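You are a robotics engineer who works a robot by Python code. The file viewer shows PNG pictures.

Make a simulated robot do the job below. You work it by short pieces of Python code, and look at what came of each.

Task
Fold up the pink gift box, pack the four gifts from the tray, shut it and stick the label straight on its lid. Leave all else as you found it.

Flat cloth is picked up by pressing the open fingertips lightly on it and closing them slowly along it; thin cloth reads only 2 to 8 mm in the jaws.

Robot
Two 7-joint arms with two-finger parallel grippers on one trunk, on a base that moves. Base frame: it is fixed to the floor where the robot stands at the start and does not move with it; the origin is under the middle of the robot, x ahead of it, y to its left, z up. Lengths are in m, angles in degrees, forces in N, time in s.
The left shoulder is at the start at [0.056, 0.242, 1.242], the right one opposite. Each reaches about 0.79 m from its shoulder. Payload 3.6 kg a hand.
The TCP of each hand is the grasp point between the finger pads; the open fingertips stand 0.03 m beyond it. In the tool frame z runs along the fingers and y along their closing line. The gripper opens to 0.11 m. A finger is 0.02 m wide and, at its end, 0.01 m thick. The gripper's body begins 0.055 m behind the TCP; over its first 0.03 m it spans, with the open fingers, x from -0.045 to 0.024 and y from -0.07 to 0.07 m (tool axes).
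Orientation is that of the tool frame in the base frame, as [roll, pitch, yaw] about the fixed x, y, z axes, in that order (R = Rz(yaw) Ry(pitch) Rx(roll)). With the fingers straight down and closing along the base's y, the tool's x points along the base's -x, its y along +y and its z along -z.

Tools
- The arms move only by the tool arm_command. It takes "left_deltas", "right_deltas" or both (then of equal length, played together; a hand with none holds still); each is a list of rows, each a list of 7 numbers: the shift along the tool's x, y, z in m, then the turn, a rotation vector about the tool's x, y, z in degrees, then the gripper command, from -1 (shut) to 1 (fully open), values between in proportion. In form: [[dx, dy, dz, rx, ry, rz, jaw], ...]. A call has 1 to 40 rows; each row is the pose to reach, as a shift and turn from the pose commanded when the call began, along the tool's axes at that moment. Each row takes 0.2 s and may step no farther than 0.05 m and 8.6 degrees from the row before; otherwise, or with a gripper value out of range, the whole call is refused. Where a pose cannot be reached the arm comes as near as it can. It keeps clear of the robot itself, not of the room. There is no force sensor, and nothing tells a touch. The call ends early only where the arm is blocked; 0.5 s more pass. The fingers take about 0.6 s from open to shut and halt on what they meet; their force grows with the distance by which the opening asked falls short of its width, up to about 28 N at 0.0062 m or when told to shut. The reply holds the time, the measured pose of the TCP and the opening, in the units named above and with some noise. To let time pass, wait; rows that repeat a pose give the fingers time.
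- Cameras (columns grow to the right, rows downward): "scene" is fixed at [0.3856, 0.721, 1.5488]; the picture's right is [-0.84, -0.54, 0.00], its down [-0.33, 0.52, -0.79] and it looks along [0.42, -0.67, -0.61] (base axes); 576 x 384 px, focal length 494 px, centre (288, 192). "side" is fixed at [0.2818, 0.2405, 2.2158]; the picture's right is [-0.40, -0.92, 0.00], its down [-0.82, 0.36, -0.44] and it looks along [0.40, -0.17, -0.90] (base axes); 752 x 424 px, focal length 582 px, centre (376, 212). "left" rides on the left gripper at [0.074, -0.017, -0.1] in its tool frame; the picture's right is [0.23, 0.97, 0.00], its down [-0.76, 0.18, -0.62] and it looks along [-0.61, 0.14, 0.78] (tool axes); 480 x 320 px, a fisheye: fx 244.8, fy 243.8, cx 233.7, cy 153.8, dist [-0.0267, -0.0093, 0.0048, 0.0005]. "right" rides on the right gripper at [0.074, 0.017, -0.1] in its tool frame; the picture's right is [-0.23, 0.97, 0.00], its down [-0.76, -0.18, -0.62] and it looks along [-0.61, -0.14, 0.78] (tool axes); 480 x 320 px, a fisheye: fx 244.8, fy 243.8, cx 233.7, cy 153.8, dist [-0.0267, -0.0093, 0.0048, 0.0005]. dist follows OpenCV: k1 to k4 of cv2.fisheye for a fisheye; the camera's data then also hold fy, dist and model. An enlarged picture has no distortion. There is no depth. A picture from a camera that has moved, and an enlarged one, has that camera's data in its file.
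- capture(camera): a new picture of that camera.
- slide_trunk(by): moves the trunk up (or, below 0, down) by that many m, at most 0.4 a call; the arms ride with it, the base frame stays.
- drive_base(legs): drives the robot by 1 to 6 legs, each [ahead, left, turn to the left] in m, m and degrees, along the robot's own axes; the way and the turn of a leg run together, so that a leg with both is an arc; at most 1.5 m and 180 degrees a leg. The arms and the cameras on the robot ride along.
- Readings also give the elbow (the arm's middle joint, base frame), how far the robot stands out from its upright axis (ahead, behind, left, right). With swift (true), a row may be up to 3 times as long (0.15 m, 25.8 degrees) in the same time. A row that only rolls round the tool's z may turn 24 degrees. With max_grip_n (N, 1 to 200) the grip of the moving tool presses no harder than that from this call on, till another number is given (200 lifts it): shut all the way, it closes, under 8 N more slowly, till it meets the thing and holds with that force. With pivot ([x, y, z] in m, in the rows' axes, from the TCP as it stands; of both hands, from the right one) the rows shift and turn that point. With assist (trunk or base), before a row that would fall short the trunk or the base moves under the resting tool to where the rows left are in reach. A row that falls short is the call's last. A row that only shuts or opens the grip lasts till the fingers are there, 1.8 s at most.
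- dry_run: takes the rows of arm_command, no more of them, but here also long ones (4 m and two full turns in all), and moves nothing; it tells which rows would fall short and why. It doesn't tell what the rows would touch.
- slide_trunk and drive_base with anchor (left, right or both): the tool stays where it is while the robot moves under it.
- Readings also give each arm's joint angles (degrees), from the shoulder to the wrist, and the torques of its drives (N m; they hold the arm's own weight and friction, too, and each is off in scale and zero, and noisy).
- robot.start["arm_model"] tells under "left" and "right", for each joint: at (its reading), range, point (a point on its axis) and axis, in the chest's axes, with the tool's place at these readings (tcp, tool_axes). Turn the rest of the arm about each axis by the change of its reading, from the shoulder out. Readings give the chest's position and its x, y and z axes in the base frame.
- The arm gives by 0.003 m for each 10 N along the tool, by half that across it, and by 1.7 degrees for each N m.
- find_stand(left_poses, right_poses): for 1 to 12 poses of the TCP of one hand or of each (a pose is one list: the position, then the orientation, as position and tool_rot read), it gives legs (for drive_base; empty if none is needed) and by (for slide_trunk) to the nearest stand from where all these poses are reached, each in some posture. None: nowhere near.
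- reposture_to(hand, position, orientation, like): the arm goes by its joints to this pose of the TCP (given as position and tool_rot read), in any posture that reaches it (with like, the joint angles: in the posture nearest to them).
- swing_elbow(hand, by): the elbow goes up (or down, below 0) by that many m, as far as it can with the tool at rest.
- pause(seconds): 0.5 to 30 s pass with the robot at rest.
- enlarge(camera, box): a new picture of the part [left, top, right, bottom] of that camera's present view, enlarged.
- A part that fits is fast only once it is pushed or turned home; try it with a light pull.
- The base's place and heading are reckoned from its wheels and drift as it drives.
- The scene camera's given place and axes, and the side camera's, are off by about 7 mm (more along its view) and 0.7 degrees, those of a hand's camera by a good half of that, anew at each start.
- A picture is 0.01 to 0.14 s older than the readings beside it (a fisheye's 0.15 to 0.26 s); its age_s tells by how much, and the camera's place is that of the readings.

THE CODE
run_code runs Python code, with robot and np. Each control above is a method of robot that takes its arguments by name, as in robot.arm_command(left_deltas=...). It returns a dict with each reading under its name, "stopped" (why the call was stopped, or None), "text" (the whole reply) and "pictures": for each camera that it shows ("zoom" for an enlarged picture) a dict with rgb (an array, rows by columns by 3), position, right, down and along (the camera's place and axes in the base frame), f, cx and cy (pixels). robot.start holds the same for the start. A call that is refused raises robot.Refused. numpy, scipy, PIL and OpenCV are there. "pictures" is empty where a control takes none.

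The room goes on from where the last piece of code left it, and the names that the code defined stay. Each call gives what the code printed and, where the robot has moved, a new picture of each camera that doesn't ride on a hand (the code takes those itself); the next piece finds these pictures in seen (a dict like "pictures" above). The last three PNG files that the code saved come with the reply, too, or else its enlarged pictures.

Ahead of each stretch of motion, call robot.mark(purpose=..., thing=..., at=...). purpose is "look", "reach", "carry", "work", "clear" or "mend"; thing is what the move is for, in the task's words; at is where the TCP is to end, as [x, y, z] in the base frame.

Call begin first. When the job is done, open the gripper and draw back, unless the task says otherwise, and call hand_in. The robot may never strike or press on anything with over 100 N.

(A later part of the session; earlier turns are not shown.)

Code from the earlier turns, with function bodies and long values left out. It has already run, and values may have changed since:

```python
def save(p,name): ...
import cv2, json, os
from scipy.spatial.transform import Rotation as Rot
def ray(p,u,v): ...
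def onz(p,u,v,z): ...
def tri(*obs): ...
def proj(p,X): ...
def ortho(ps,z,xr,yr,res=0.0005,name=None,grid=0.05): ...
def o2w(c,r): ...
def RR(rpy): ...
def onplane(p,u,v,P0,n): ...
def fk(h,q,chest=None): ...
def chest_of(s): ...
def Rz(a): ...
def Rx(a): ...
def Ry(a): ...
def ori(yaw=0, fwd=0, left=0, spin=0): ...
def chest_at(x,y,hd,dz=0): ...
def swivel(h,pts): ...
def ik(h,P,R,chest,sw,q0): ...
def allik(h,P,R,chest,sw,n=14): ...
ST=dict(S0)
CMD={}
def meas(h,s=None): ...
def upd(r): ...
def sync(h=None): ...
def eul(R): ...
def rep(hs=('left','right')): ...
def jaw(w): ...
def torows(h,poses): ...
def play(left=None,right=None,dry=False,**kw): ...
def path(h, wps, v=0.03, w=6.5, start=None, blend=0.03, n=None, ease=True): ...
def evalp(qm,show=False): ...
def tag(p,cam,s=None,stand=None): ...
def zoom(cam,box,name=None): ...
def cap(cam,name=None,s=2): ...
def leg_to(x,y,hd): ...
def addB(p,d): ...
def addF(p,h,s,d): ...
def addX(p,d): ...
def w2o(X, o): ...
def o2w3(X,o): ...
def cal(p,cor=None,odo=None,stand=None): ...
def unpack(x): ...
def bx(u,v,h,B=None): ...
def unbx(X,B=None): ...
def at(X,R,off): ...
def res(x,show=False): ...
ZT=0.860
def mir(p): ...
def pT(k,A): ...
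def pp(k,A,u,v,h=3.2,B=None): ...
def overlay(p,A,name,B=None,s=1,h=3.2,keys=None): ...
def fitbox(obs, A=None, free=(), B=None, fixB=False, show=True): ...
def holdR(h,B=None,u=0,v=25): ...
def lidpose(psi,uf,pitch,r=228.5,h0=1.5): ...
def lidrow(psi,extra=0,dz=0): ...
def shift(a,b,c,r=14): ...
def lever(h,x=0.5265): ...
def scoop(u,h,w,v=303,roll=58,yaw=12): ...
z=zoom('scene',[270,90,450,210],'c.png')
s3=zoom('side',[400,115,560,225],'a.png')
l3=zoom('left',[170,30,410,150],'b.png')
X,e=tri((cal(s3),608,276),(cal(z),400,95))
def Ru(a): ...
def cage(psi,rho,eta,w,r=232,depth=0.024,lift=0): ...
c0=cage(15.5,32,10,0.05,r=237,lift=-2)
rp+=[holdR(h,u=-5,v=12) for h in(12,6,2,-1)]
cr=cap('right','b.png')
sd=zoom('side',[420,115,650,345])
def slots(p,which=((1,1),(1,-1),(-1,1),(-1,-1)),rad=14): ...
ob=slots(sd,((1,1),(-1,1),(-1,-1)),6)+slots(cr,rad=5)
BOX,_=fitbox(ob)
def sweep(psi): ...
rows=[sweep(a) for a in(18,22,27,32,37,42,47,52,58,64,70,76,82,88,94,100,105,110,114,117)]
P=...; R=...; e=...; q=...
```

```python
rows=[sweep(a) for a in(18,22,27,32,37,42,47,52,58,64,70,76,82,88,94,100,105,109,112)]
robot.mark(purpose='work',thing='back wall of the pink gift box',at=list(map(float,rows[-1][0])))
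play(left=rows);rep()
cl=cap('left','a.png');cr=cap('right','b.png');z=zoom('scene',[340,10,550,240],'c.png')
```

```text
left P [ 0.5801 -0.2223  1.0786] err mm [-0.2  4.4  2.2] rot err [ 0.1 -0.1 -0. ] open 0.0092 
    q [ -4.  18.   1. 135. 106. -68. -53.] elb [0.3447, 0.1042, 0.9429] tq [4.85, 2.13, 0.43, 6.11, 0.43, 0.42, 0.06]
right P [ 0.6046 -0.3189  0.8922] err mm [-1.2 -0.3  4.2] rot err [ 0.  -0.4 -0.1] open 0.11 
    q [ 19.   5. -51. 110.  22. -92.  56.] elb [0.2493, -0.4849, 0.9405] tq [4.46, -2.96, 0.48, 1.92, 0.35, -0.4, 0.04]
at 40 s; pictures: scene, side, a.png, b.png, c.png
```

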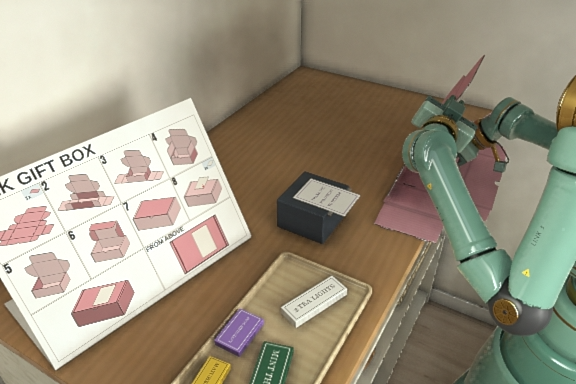

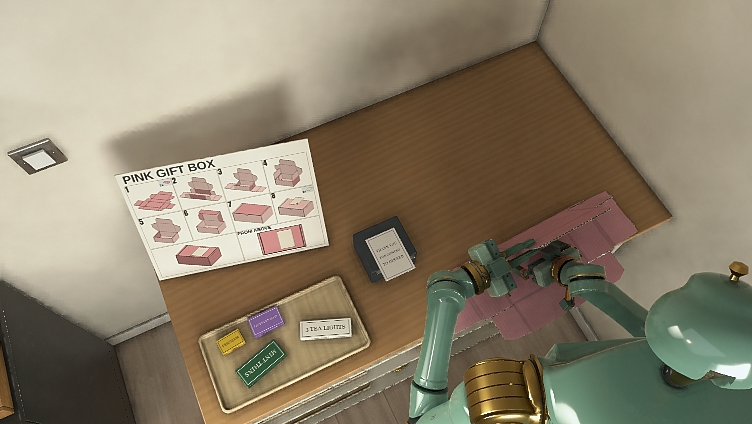

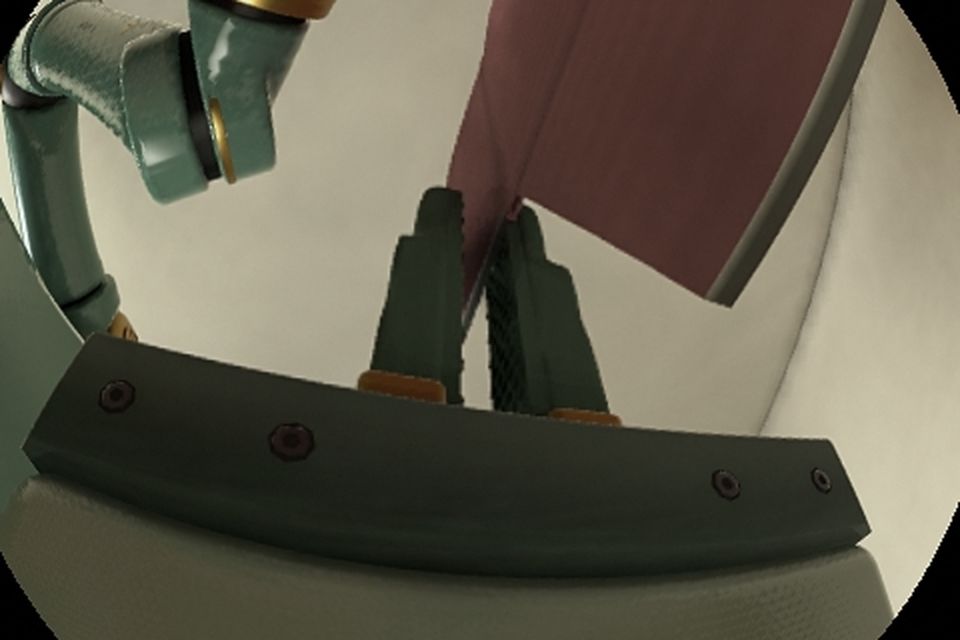

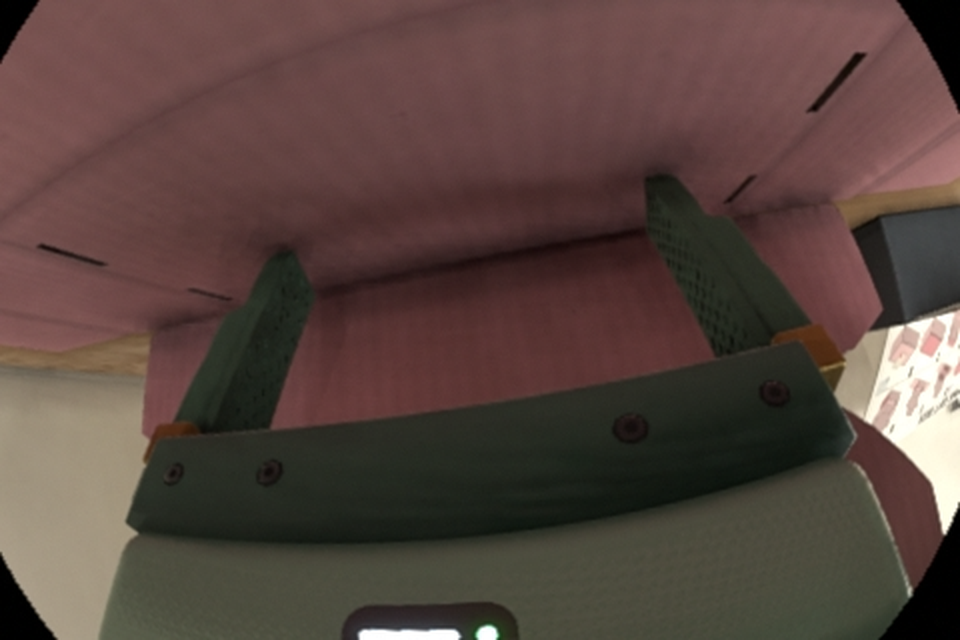

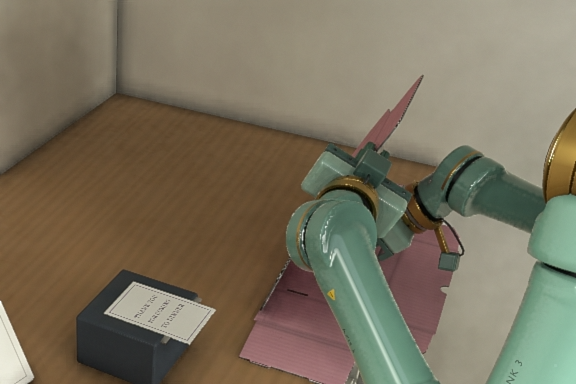

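```python
ob=slots(cr,((1,-1),(-1,1),(-1,-1)),rad=5)
ob+=[(cr,'ebL',(-176.9,131.3),(441,155.5)),(cr,'ebL',(-176.9,78.6),(421,107)),(cr,'wL',(-170.7,210.3),(466.5,245)),(cr,'ebR',(176.9,131.3),(72,218)),(cl,'wL',(-170.7,257),(353,149)),(cl,'wL',(-102.4,282),(260,99.5)),(cl,'flap',(-97.5,338),(231,169))]
B_,A=fitbox(ob,dict(back=110),free=('back','lid','flap'),fixB=True)
overlay(z,A,'c.png');overlay(cr,A,'b.png',s=2)
```

```text
slot 1 -1 [107.4 -39.1   3.2] [ 3.5 27.5  0. ]
slot -1 1 [-104.7   36.7    3.2] [ 2.6 26.6  0. ]
slot -1 -1 [-105.6  -37.9    3.2] [ 4.3 28.1  0. ]
box [ 0.6078 -0.3241  5.1659] {'back': 105.5, 'lid': 9.0, 'flap': -2.7} res [ 1.5  0.2  1.4  0.1  0.7  0.2  0.1 -2.  -1.7 -3.6 -1.2 -5.6  0.4 -1.8  0.5  0.3 -0.2 -1.4 -0.2  7. ]
at 40 s; pictures: c.png, b.png
```

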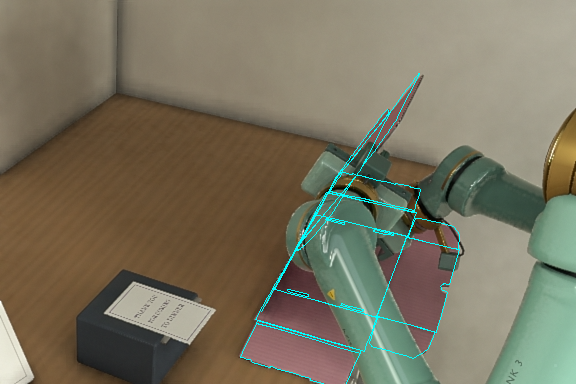

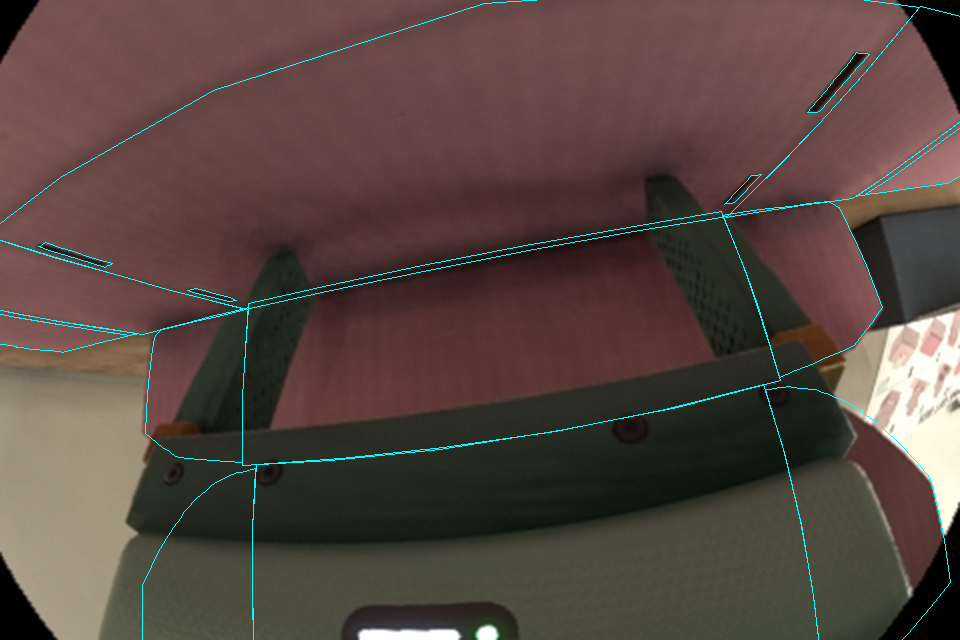

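```python
def cageC(psi,w,r=233,depth=0.028):
    return cage(psi,0,0,w,r=r,depth=depth,lift=-(w*500-1.6))
rows=[cageC(108,0.02),cageC(103,0.04),cageC(98,0.06),cageC(95,0.07),cageC(93,0.07)]
robot.mark(purpose='work',thing='back wall of the pink gift box',at=list(map(float,rows[-1][0])))
play(left=rows);rep(['left'])
cl=cap('left','a.png');cr=cap('right','b.png');z=zoom('scene',[340,10,550,240],'c.png')
```

```text
left P [ 0.6565 -0.219   1.0934] err mm [-1.7  0.7 -0.9] rot err [ 0.1 -0.1  0. ] open 0.0696 
    q [ 10.  23.   0. 122. 112. -68. -34.] elb [0.4237, 0.103, 0.957] tq [8.81, 4.11, 2.07, 6.06, 0.57, 0.52, -0.02]
at 41 s; pictures: scene, side, a.png, b.png, c.png
```

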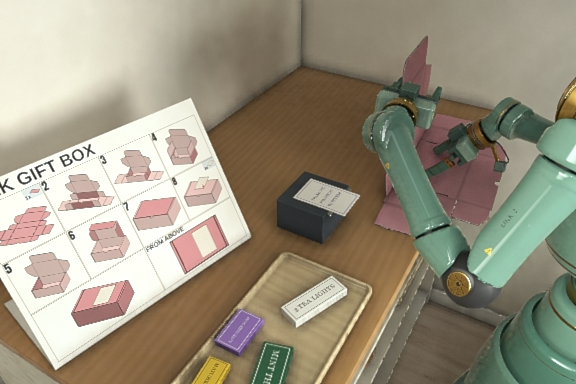

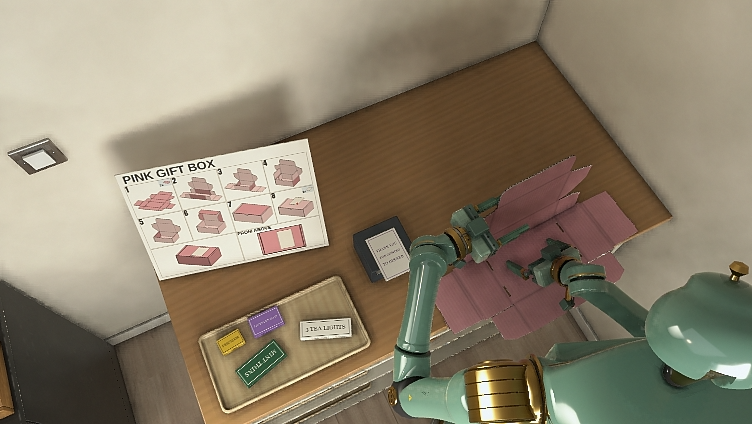

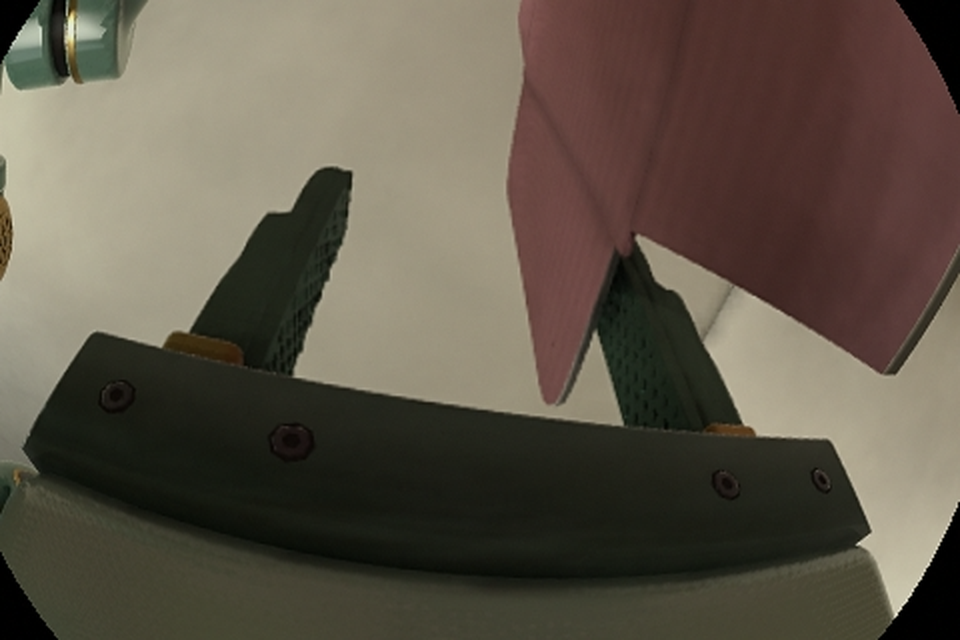

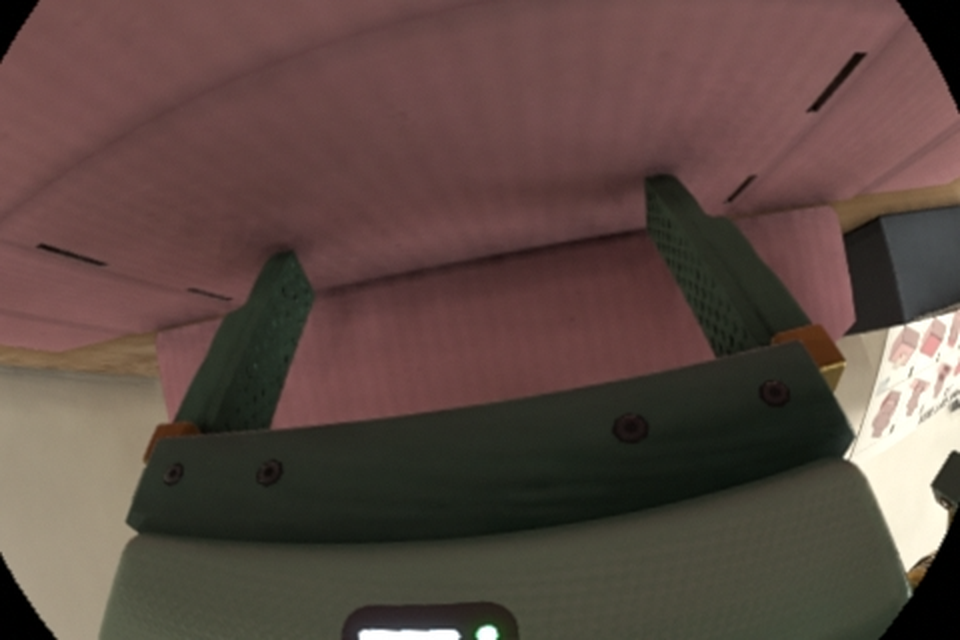

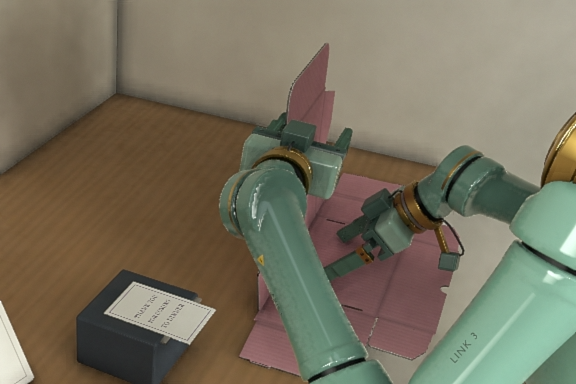

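```python
sd=zoom('side',[470,135,630,255],'a.png');r4=zoom('right',[390,80,450,190],'b.png')
l4=zoom('left',[240,80,470,220],'c.png')
```

```text
at 41 s; pictures: a.png, b.png, c.png
```

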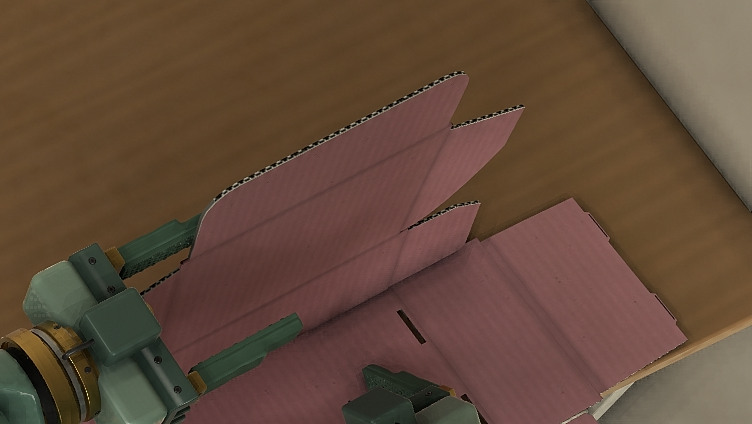

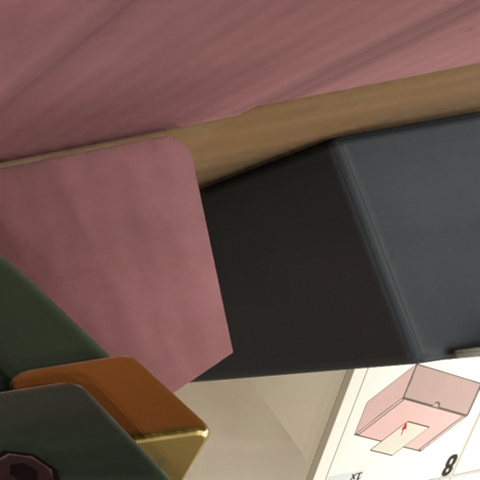

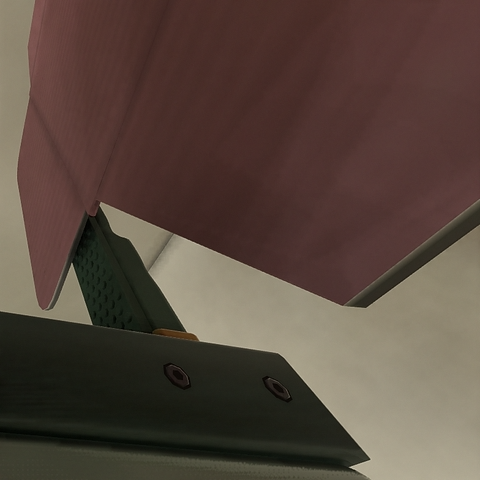

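```python
ob=[(r4,'ebL',(-176.9,131.3),(233,352)),(r4,'ebL',(-176.9,78.6),(191,148)),(sd,'ebR',(176.9,131.3),(480,204)),(sd,'wR',(170.7,257),(524,108)),(sd,'lid',(102.4,288),(452,126)),(l4,'wL',(-170.7,257),(344,305)),(l4,'wL',(-102.4,282),(98,201)),(sd,'flap',(75,360),(456,74)),(sd,'flap',(-75,360),(219,199)),(sd,'base',(106.7,37.6),(411.5,326.5))]
for HM in(1.6,3.2,0):
    B_,A=fitbox(ob,dict(back=85),free=('back','lid','flap'),fixB=True)
HM=1.6
```

```text
box [ 0.6078 -0.3241  5.1659] {'back': 82.7, 'lid': 3.7, 'flap': 3.9} res [ 1.5 -1.6  0.1 -1.8 -0.5 -0.8 -0.9 -0.3 -0.7  0.   0.2 -2.4 -2.  -3.  -3.5  7.8 14.9 -3.1 -0.8 -0.7]
box [ 0.6078 -0.3241  5.1659] {'back': 83.5, 'lid': 2.8, 'flap': 4.8} res [ 1.3  0.6 -0.9  0.9 -0.5 -2.1 -0.7 -1.7 -0.6 -1.4 -1.2 -0.7 -1.9 -1.3 -2.8  7.1 15.4 -3.6 -0.8 -0.7]
box [ 0.6078 -0.3242  5.1659] {'back': 81.5, 'lid': 5.0, 'flap': 3.0} res [ 1.2 -3.8  1.2 -4.4 -0.8  0.2 -1.3  0.8 -1.1  1.1  2.4 -4.3 -1.5 -4.6 -4.6  8.2 14.1 -2.8 -0.8 -0.7]
at 41 s; pictures: none, as the robot has not moved
```

```python
rows=[cageC(90,0.09),cageC(87,0.11),cageC(86,0.11)]
play(left=rows);rep(['left'])
cl=cap('left','b.png');sd=zoom('side',[470,135,630,255],'a.png');r4=zoom('right',[390,80,450,190],'c.png')
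```

```text
left P [ 0.6863 -0.2156  1.0947] err mm [-0.3  1.5  0.7] rot err [ 0.1 -0.1  0. ] open 0.1098 
    q [ 14.  25.  -1. 116. 116. -68. -30.] elb [0.447, 0.1071, 0.9668] tq [9.9, 4.22, 1.91, 5.59, 0.65, 0.4, 0.02]
at 42 s; pictures: scene, side, b.png, a.png, c.png
```

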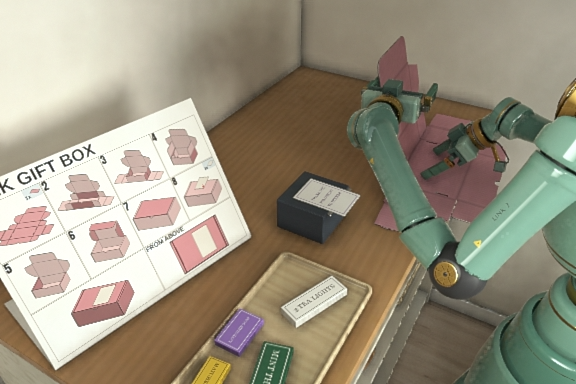

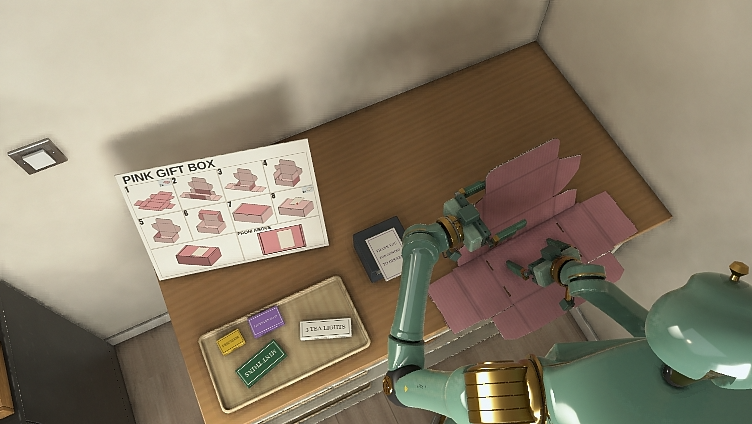

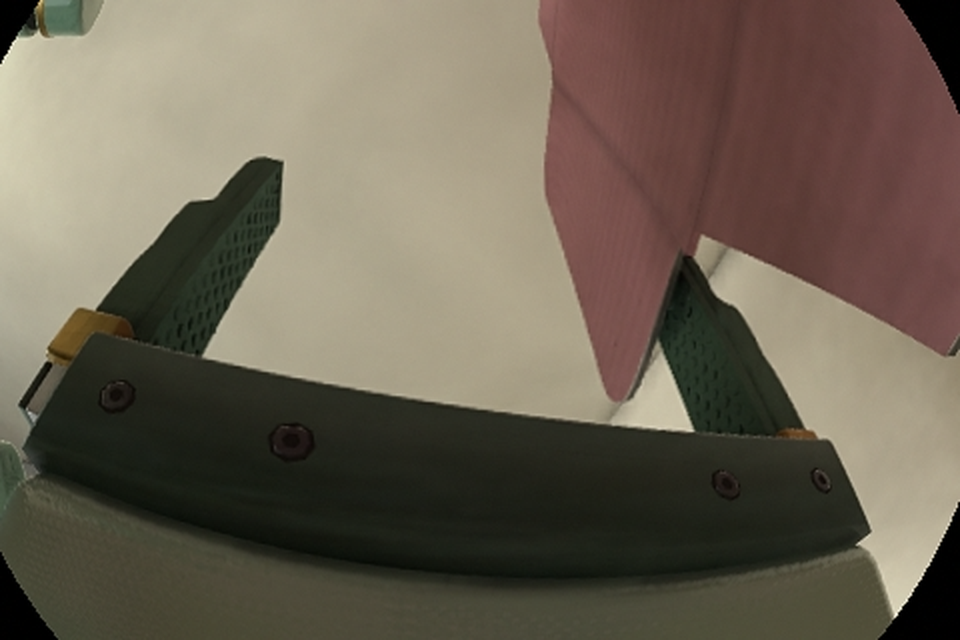

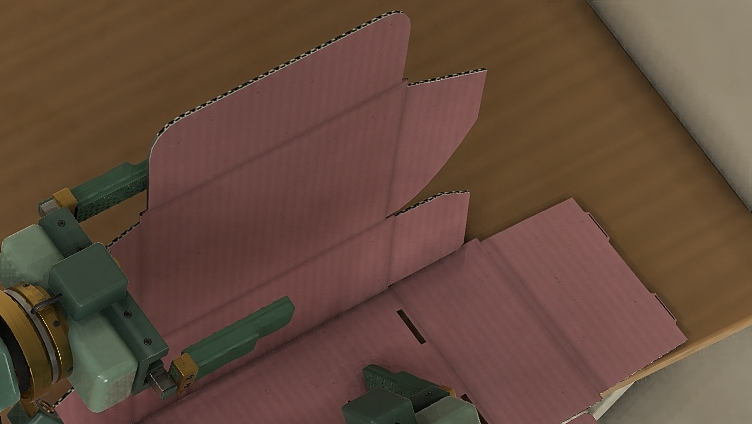

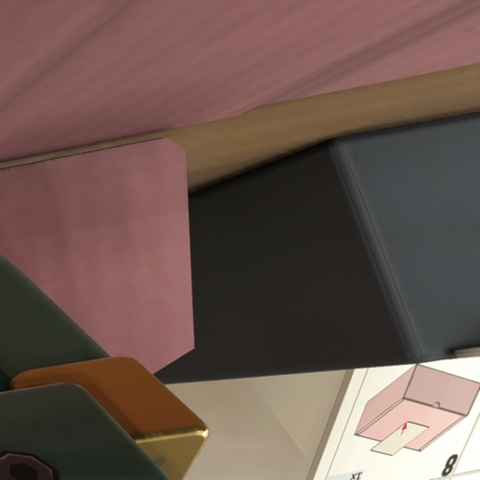

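```python
ob=[(r4,'ebL',(-176.9,131.3),(194,349)),(r4,'ebL',(-176.9,78.6),(185,149)),(sd,'ebR',(176.9,131.3),(469,195)),(sd,'wR',(170.7,257),(486,72)),(sd,'lid',(102.4,288),(407,81)),(cl,'wL',(-170.7,257),(474,177)),(cl,'wL',(-102.4,282),(350,117.5)),(sd,'base',(106.7,37.6),(411.5,326.5))]
for HM in(1.6,3.2):
    B_,A=fitbox(ob,dict(back=75),free=('back','lid'),fixB=True)
HM=2.6
overlay(sd,A,'a.png');overlay(cl,A,'b.png',s=2)
P,R=meas('left');X=unbx(P+R@[0,0.055,0.01]);print(X,np.degrees(np.arctan2(X[2]-2.6,X[1]-71.8)))
```

```text
box [ 0.6078 -0.3242  5.1659] {'back': 71.8, 'lid': 2.6} res [ 1.6 -1.8  0.8 -1.4 -0.2 -2.  -0.7 -0.8 -0.3  0.2  0.4  0.7 -2.3 -1.5 -0.8 -0.7]
box [ 0.6078 -0.3241  5.1659] {'back': 72.4, 'lid': 2.2} res [ 1.1  0.1 -0.4  0.9 -0.4 -3.4 -0.4 -1.9  0.1 -0.8 -0.5  2.  -2.9 -0.1 -0.8 -0.7]
[-91.0786 142.8159 230.9416] 72.72392169278301
at 42 s; pictures: a.png, b.png
```

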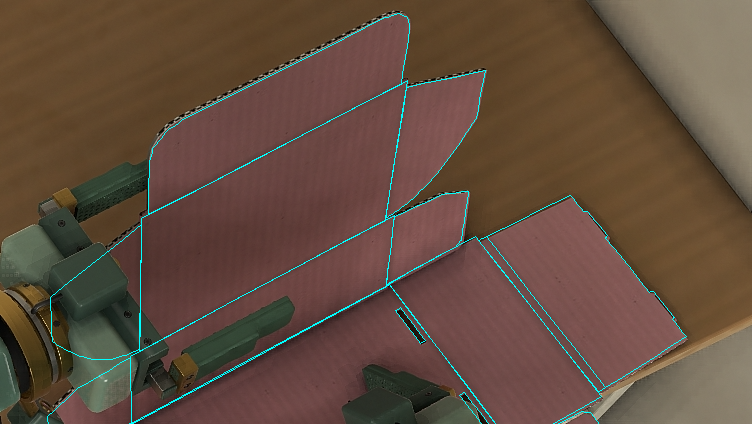

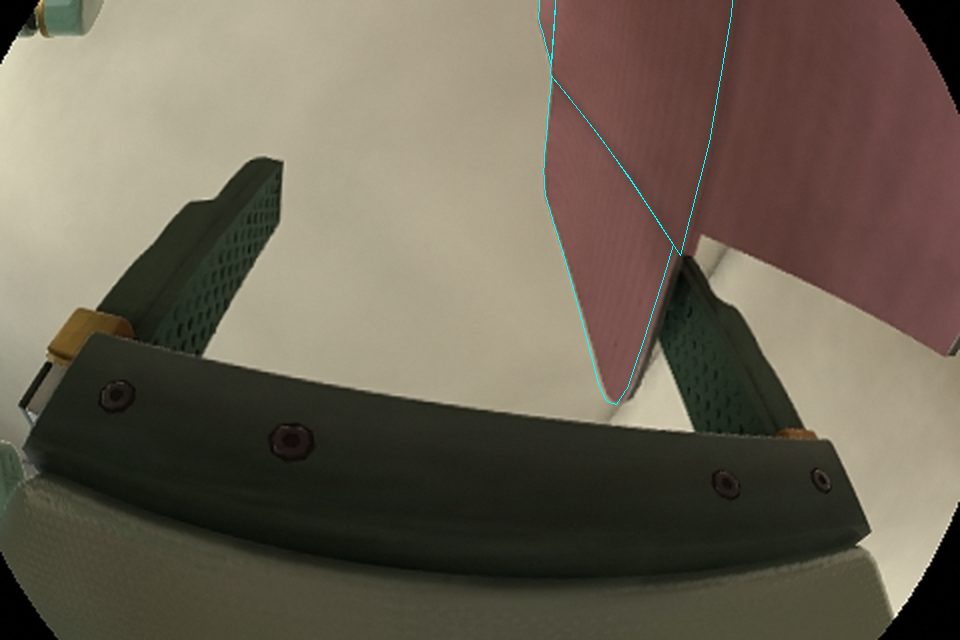

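```python
rows=[cageC(a,0.11,r=226,depth=0.034) for a in(82,76,70,66)]
play(left=rows);rep(['left'])
cl=cap('left','b.png');sd=zoom('side',[450,115,630,255],'a.png');r4=zoom('right',[390,80,450,190],'c.png')
```

```text
left P [ 0.761  -0.2161  1.0696] err mm [-1.5  0.2  1.5] rot err [-0.1 -0.2  0.1] open 0.1095 
    q [ 25.  26.  -6.  96. 125. -70. -22.] elb [0.4917, 0.0917, 0.9887] tq [13.08, 5.36, 2.62, 5.85, 0.68, 0.43, 0.02]
at 44 s; pictures: scene, side, b.png, a.png, c.png
```

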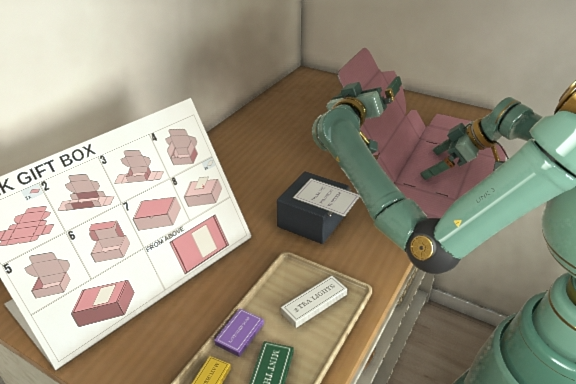

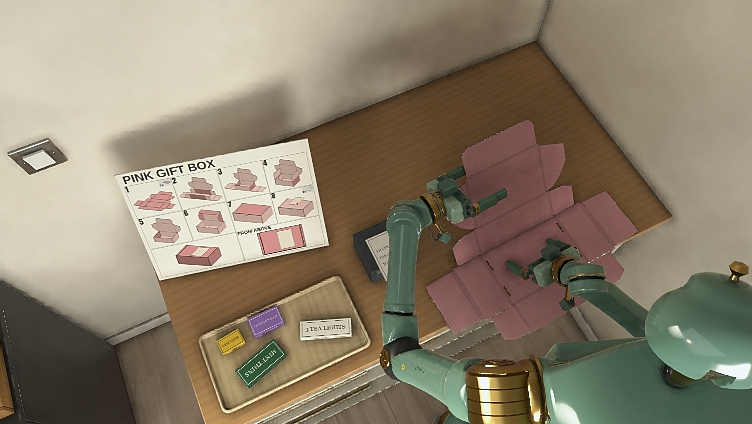

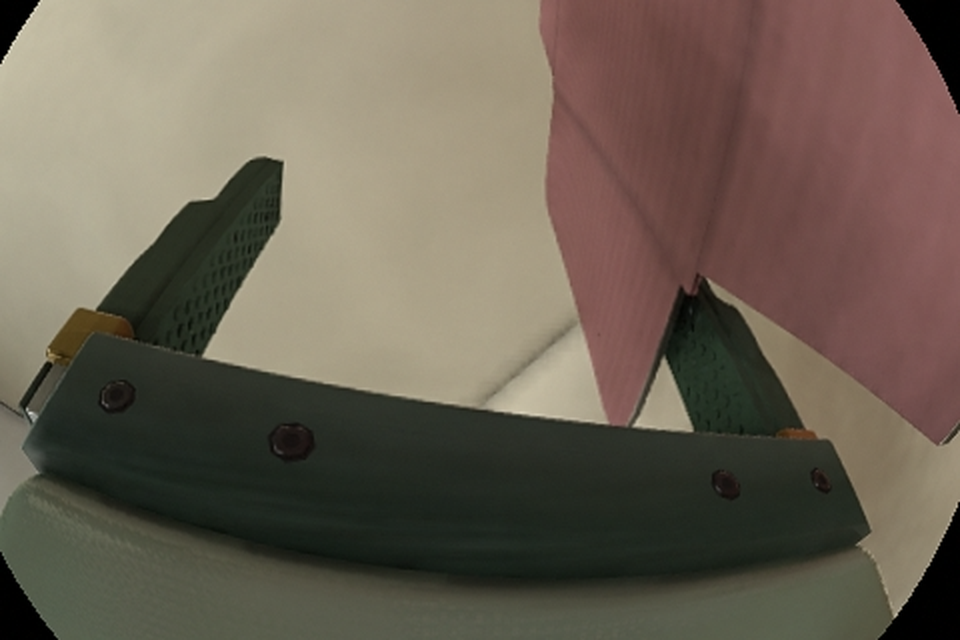

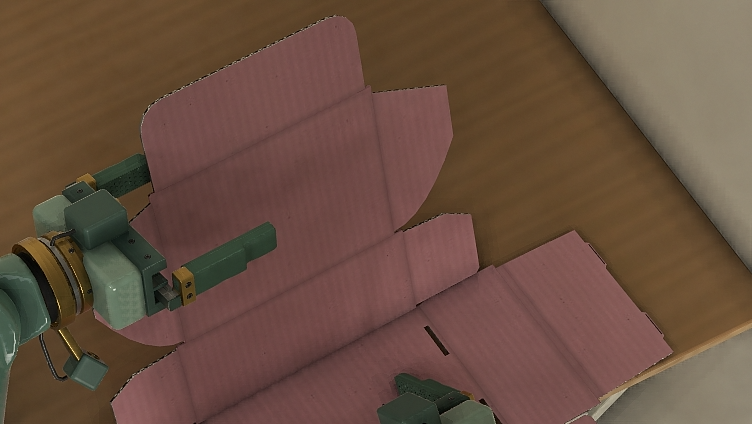

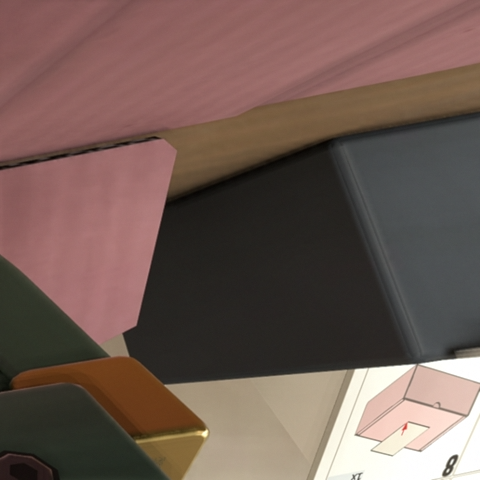

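```python
ob=[(r4,'ebL',(-176.9,131.3),(137,325)),(r4,'ebL',(-176.9,78.6),(177,150)),(sd,'ebR',(176.9,131.3),(471,215)),(sd,'ebL',(-176.9,131.3),(111,402)),(sd,'wR',(170.7,257),(447,86)),(sd,'wR',(170.7,210.3),(453,134)),(sd,'lid',(102.4,288),(370,87)),(cl,'wL',(-170.7,257),(470,222)),(cl,'wL',(-102.4,282),(348.5,138)),(sd,'base',(106.7,37.6),(436.5,340.5))]
B_,A=fitbox(ob,dict(back=55),free=('back','lid'),fixB=True)
overlay(sd,A,'a.png')
P,R=meas('left');X=unbx(P+R@[0,0.055,0.01]);print(X,np.degrees(np.arctan2(X[2]-2.6,X[1]-71.8)))
for v in(280,288,300,320): X=pp('flap' if v>288 else 'lid',A,-90,v,0);print(v,(R.T@(X-P)*1000).round(1))
l4=zoom('left',[310,115,390,195],'b.png')
```

```text
box [ 0.6078 -0.3242  5.1659] {'back': 53.2, 'lid': 1.0} res [ 0.9 -0.2  0.3 -0.3 -1.4 -1.6  0.3  1.4 -2.  -0.8 -1.1  1.  -0.6 -0.3 -1.5  0.8 -2.2 -0.9 -0.6 -0.8]
[-83.8239 212.6228 187.4264] 52.69553499627615
280 [23.1 48.1  3.8]
288 [15.3 49.7  3.8]
300 [ 3.6 52.3  3.8]
320 [-16.   56.4   3.9]
at 44 s; pictures: a.png, b.png
```

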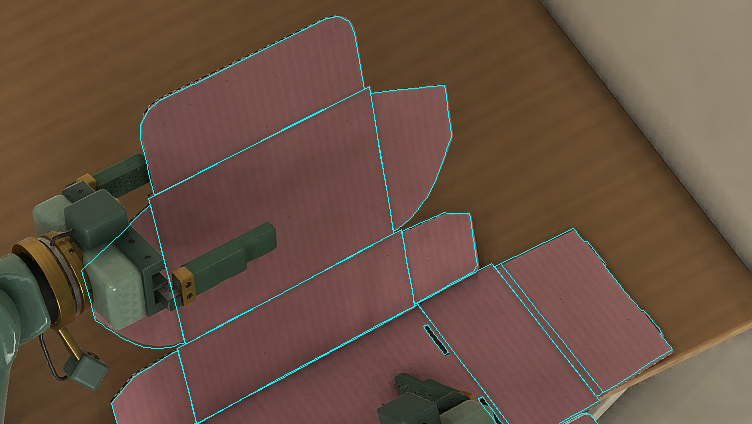

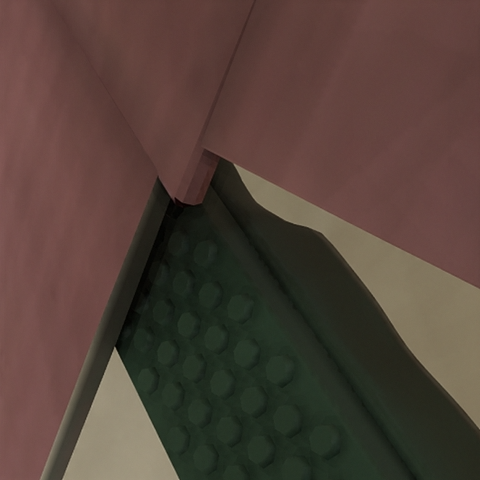

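```python
def tipat(X,R,j=-1.0,w=None):
    # pose that puts the lowest corner of the shut fingertips at X
    cs=[np.array([x,y,0.03]) for x in(-.01,.01) for y in(-.01,.01)];c=min(cs,key=lambda c:(R@c)[2])
    return at(X,R,c),R,j
RF=ori(BOX[2],20,18)
def holdF(h): return tipat(bx(238,28,h),RF)
P,R=CMD['right']
rp=path('right',[(P+[-0.004,-0.004,0.03],R,1.0),holdF(30),holdF(6)],v=0.035,blend=0.015)+[holdF(2),holdF(-0.3)]
play(right=rp,dry=True)
def sweep2(psi):
    w=np.interp(psi,[53,95],[0.11,0.022]);return cage(psi,0,0,w,r=228,depth=0.033)
rows=[sweep2(a) for a in(58,64,71,78,85,92,99,106,113,120,127,134,140,146,150,153)]
play(left=rows,dry=True)
q=np.array(ST['left_joint angles'])
for P,R,j in rows[::3]+[rows[-1]]:
    q,e=ik('left',P,R,chest_of(ST),20,q);F=fk('left',q,chest_of(ST));print(q.round(),round(e,1),'elbow',F[2][3].round(2),'wrist',F[2][5].round(3),'cam',(P+R@[0.08,-0.017,-0.11]).round(3))
P,R,j=rp[-1]
for sw in(10,30): q,e=ik('right',P,R,chest_of(ST),sw,ST['right_joint angles']);F=fk('right',q,chest_of(ST));print(q.round(),round(e,1),'elbow',F[2][3].round(2),'wrist',F[2][5].round(3))
print(swivel('right',fk('right',ST['right_joint angles'],chest_of(ST))[2]),swivel('left',fk('left',ST['left_joint angles'],chest_of(ST))[2]))
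print(CMD['left'][0],rows[0][0],np.degrees(Rot.from_matrix(CMD['left'][1].T@rows[0][1]).magnitude()))
```

```text
every row is in reach
every row is in reach
[ 24.  20.   1.  99. 120. -78.  -6.] 0.0 elbow [0.48 0.06 0.97] wrist [ 0.733 -0.027  1.08 ] cam [ 0.684 -0.112  1.022]
[ 16.  19.   2. 114. 114. -75. -19.] 0.0 elbow [0.44 0.07 0.96] wrist [ 0.674 -0.032  1.09 ] cam [ 0.648 -0.115  1.016]
[  5.  17.   1. 127. 108. -71. -38.] 0.0 elbow [0.39 0.08 0.94] wrist [ 0.609 -0.038  1.085] cam [ 0.612 -0.118  1.004]
[-10.  16.  -3. 136. 102. -64. -68.] 0.0 elbow [0.31 0.1  0.94] wrist [ 0.532 -0.045  1.054] cam [ 0.564 -0.123  0.977]
[ -23.   18.  -10.  135.  102.  -53. -108.] 0.0 elbow [0.25 0.13 0.97] wrist [ 0.474 -0.051  1.001] cam [ 0.531 -0.126  0.937]
[ -27.   21.  -16.  129.  108.  -46. -139.] 0.0 elbow [0.24 0.15 0.98] wrist [ 0.447 -0.053  0.957] cam [ 0.518 -0.127  0.905]
[ -27.   21.  -16.  129.  108.  -46. -139.] 0.0 elbow [0.24 0.15 0.98] wrist [ 0.447 -0.053  0.957] cam [ 0.518 -0.127  0.905]
[  36.    7.   -6.   81.   73. -118.   29.] 0.0 elbow [ 0.33 -0.55  0.99] wrist [ 0.597 -0.62   1.063]
[  40.   19.  -23.   81.   81. -105.   32.] 0.0 elbow [ 0.31 -0.6   1.01] wrist [ 0.597 -0.62   1.063]
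16.293582384694194 29.11308333750562
[ 0.7625 -0.2163  1.0681] [ 0.7505 -0.2164  1.0805] 7.999999999999989
at 44 s; pictures: scene, side
```

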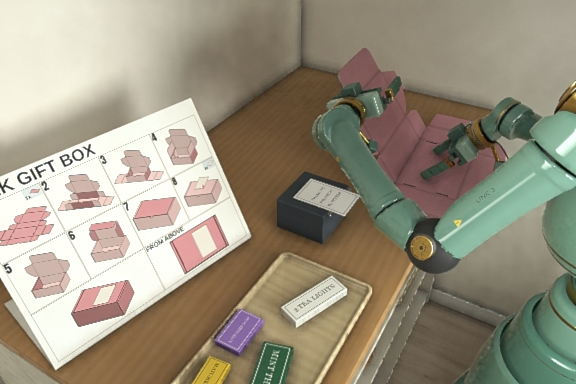

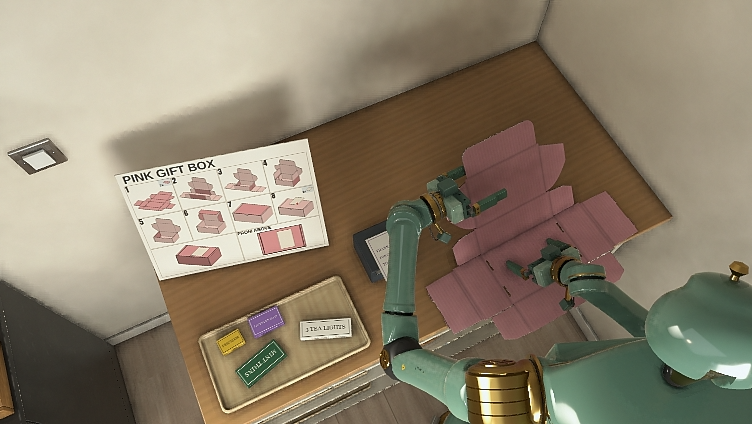

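```python
robot.mark(purpose='reach',thing='side flap of the pink gift box',at=list(map(float,rp[-1][0])))
play(right=rp);rep(['right'])
rows=[cageC(a,w,r=228,depth=0.033) for a,w in((69,0.1),(74,0.08),(80,0.06),(87,0.04),(94,0.025),(101,0.02),(108,0.02),(115,0.02),(122,0.02),(129,0.02),(136,0.02),(143,0.02),(149,0.02),(153,0.02),(155,0.02))]
robot.mark(purpose='work',thing='back wall of the pink gift box',at=list(map(float,rows[-1][0])))
play(left=rows);rep()
cl=cap('left','a.png');cr=cap('right','b.png');sd=zoom('side',[420,170,650,370],'c.png')
```

```text
right P [ 0.6548 -0.5586  0.8952] err mm [-1.5  0.4  2.3] rot err [ 0.  -0.2  0.2] open 0.0 
    q [  38.   17.  -20.   82.   80. -108.   32.] elb [0.3156, -0.5914, 1.0007] tq [16.07, 2.33, 3.21, 2.59, -0.14, -0.1, 0.05]
left P [ 0.4639 -0.2402  0.9571] err mm [-1.1  2.  -0.9] rot err [-0.2 -0.3  0.1] open 0.0205 
    q [ -31.   -1.   -2.  129.  108.  -75. -132.] elb [0.1809, 0.0552, 0.976] tq [-0.71, -0.21, -1.94, 6.42, 0.41, -0.14, 0.08]
right P [ 0.655  -0.5582  0.8952] err mm [-1.3  0.8  2.3] rot err [ 0.  -0.2  0.2] open 0.0 
    q [  38.   17.  -20.   82.   80. -108.   32.] elb [0.3122, -0.5897, 1.0023] tq [15.36, 3.02, 2.72, 3.08, -0.21, -0.15, 0.03]
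at 50 s; pictures: scene, side, a.png, b.png, c.png
```

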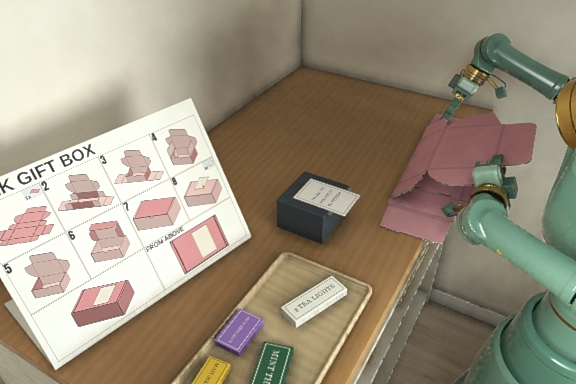

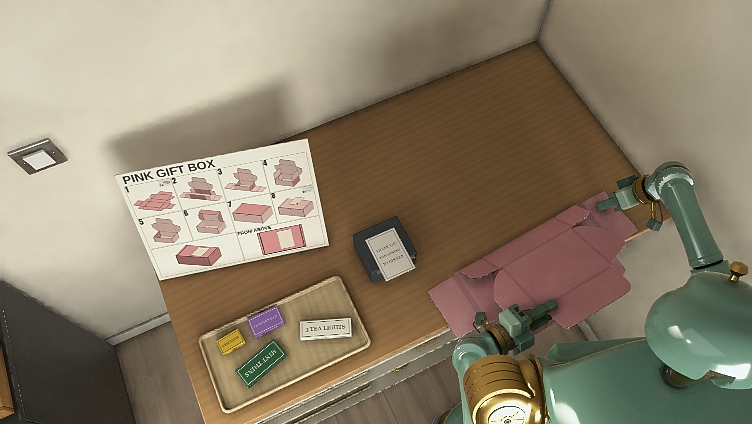

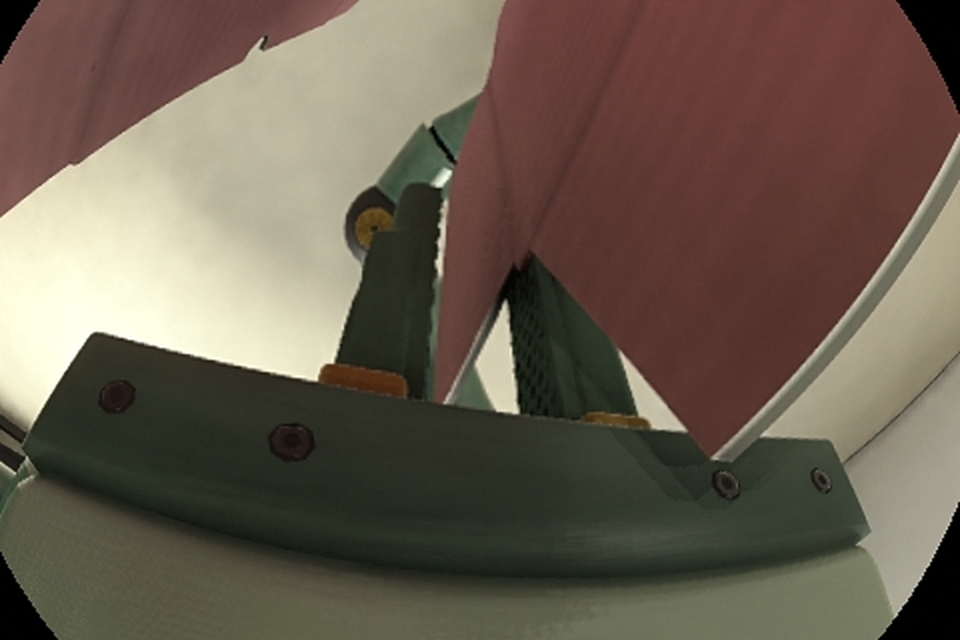

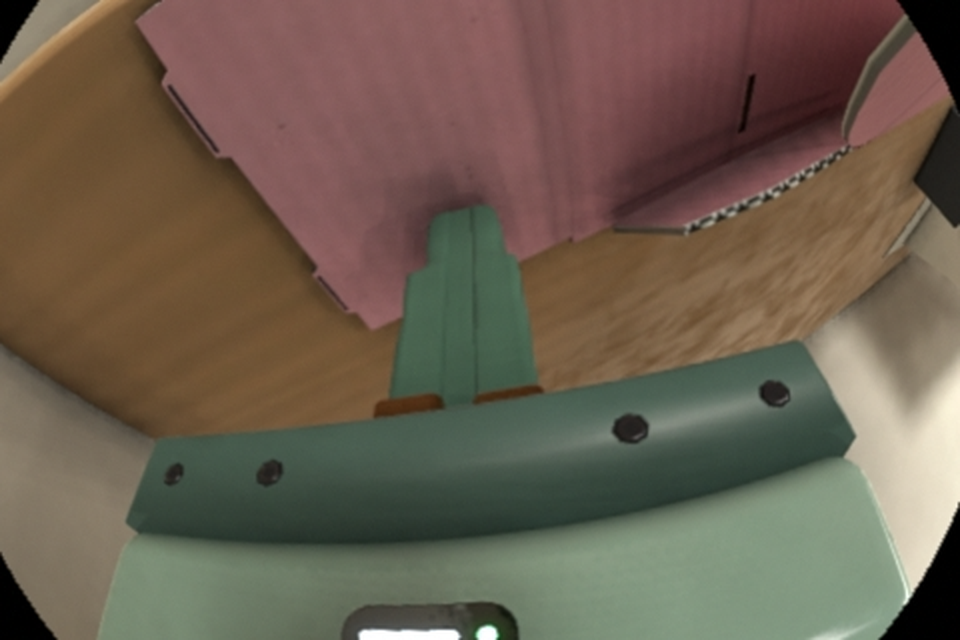

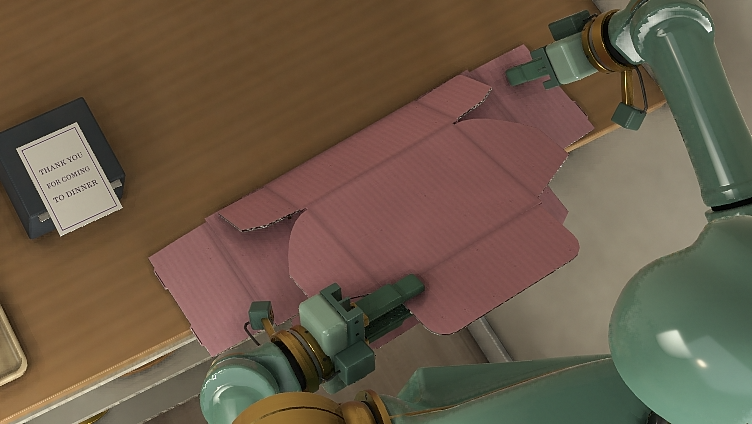

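```python
ob=[(sd,'inL',(-274,65.5),(149,258)),(sd,'sideL',(-191.6,72.5),(205,218)),(sd,'inR',(274,65.5),(522,45)),(sd,'inR',(274,-65.5),(594,128)),
(sd,'ebL',(-176.9,131.3,0),(240,231)),(sd,'ebR',(176.9,131.3,0),(492,87)),(sd,'lid',(-102.4,149,0),(307,209)),(sd,'lid',(102.4,149,0),(455,123)),(sd,'lid',(102.4,288,0),(539,204)),
(cr,'inR',(274,65.5),(186,164.5)),(cr,'inR',(274,-65.5),(68.5,11)),(cr,'ebR',(176.9,131.3),(342,115)),(cr,'base',(106.7,37.6),(373.5,51.5)),(cl,'wL',(-170.7,257),(355,229)),(cl,'wL',(-102.4,282),(266,127))]
B_,A=fitbox(ob,dict(back=140,lid=15),free=('back','lid'))
overlay(sd,A,'a.png',B=B_,h=0);overlay(cr,A,'b.png',B=B_,s=2)
```

```text
box [ 0.6022 -0.3242  6.264 ] {'back': 138.3, 'lid': 21.9} res [-1.6  0.1 -0.3  0.7  2.  -1.6  1.  -0.3  1.8  0.9 -0.9  1.2 -1.4 -2.8 -4.1 -1.   2.3 -4.4  0.1 -0.4  0.2 -1.9 -0.5 -4.4  0.4 -0.3  0.  -0.2 -0.8 -1.7]
at 50 s; pictures: a.png, b.png
```

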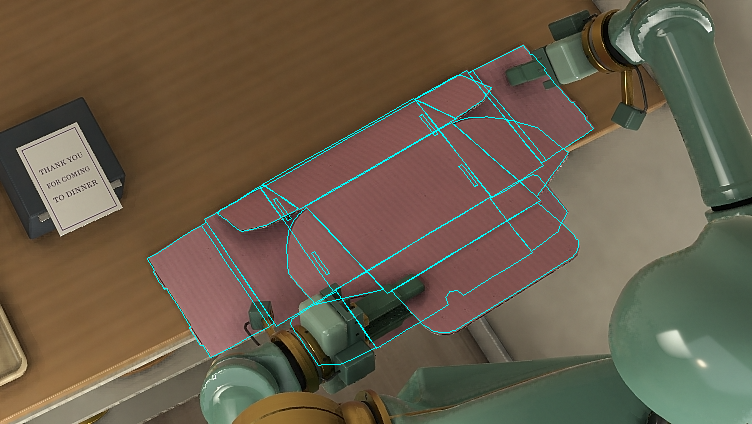

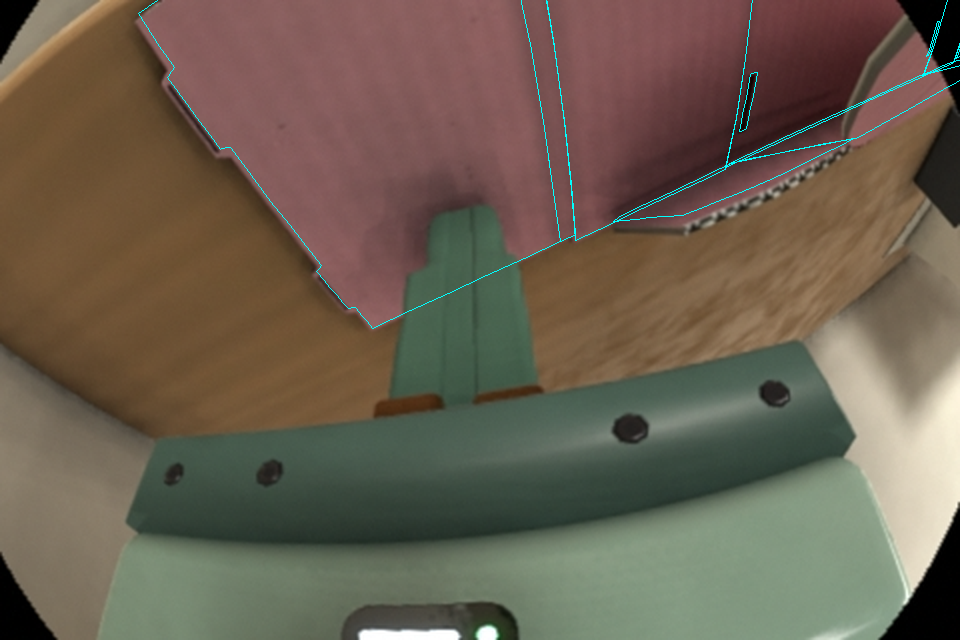

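```python
r5=zoom('right',[290,20,460,140],'a.png')
s5=zoom('scene',[375,140,471,204],'b.png')
s6=zoom('scene',[410,95,506,159],'c.png')
```

```text
at 50 s; pictures: a.png, b.png, c.png
```

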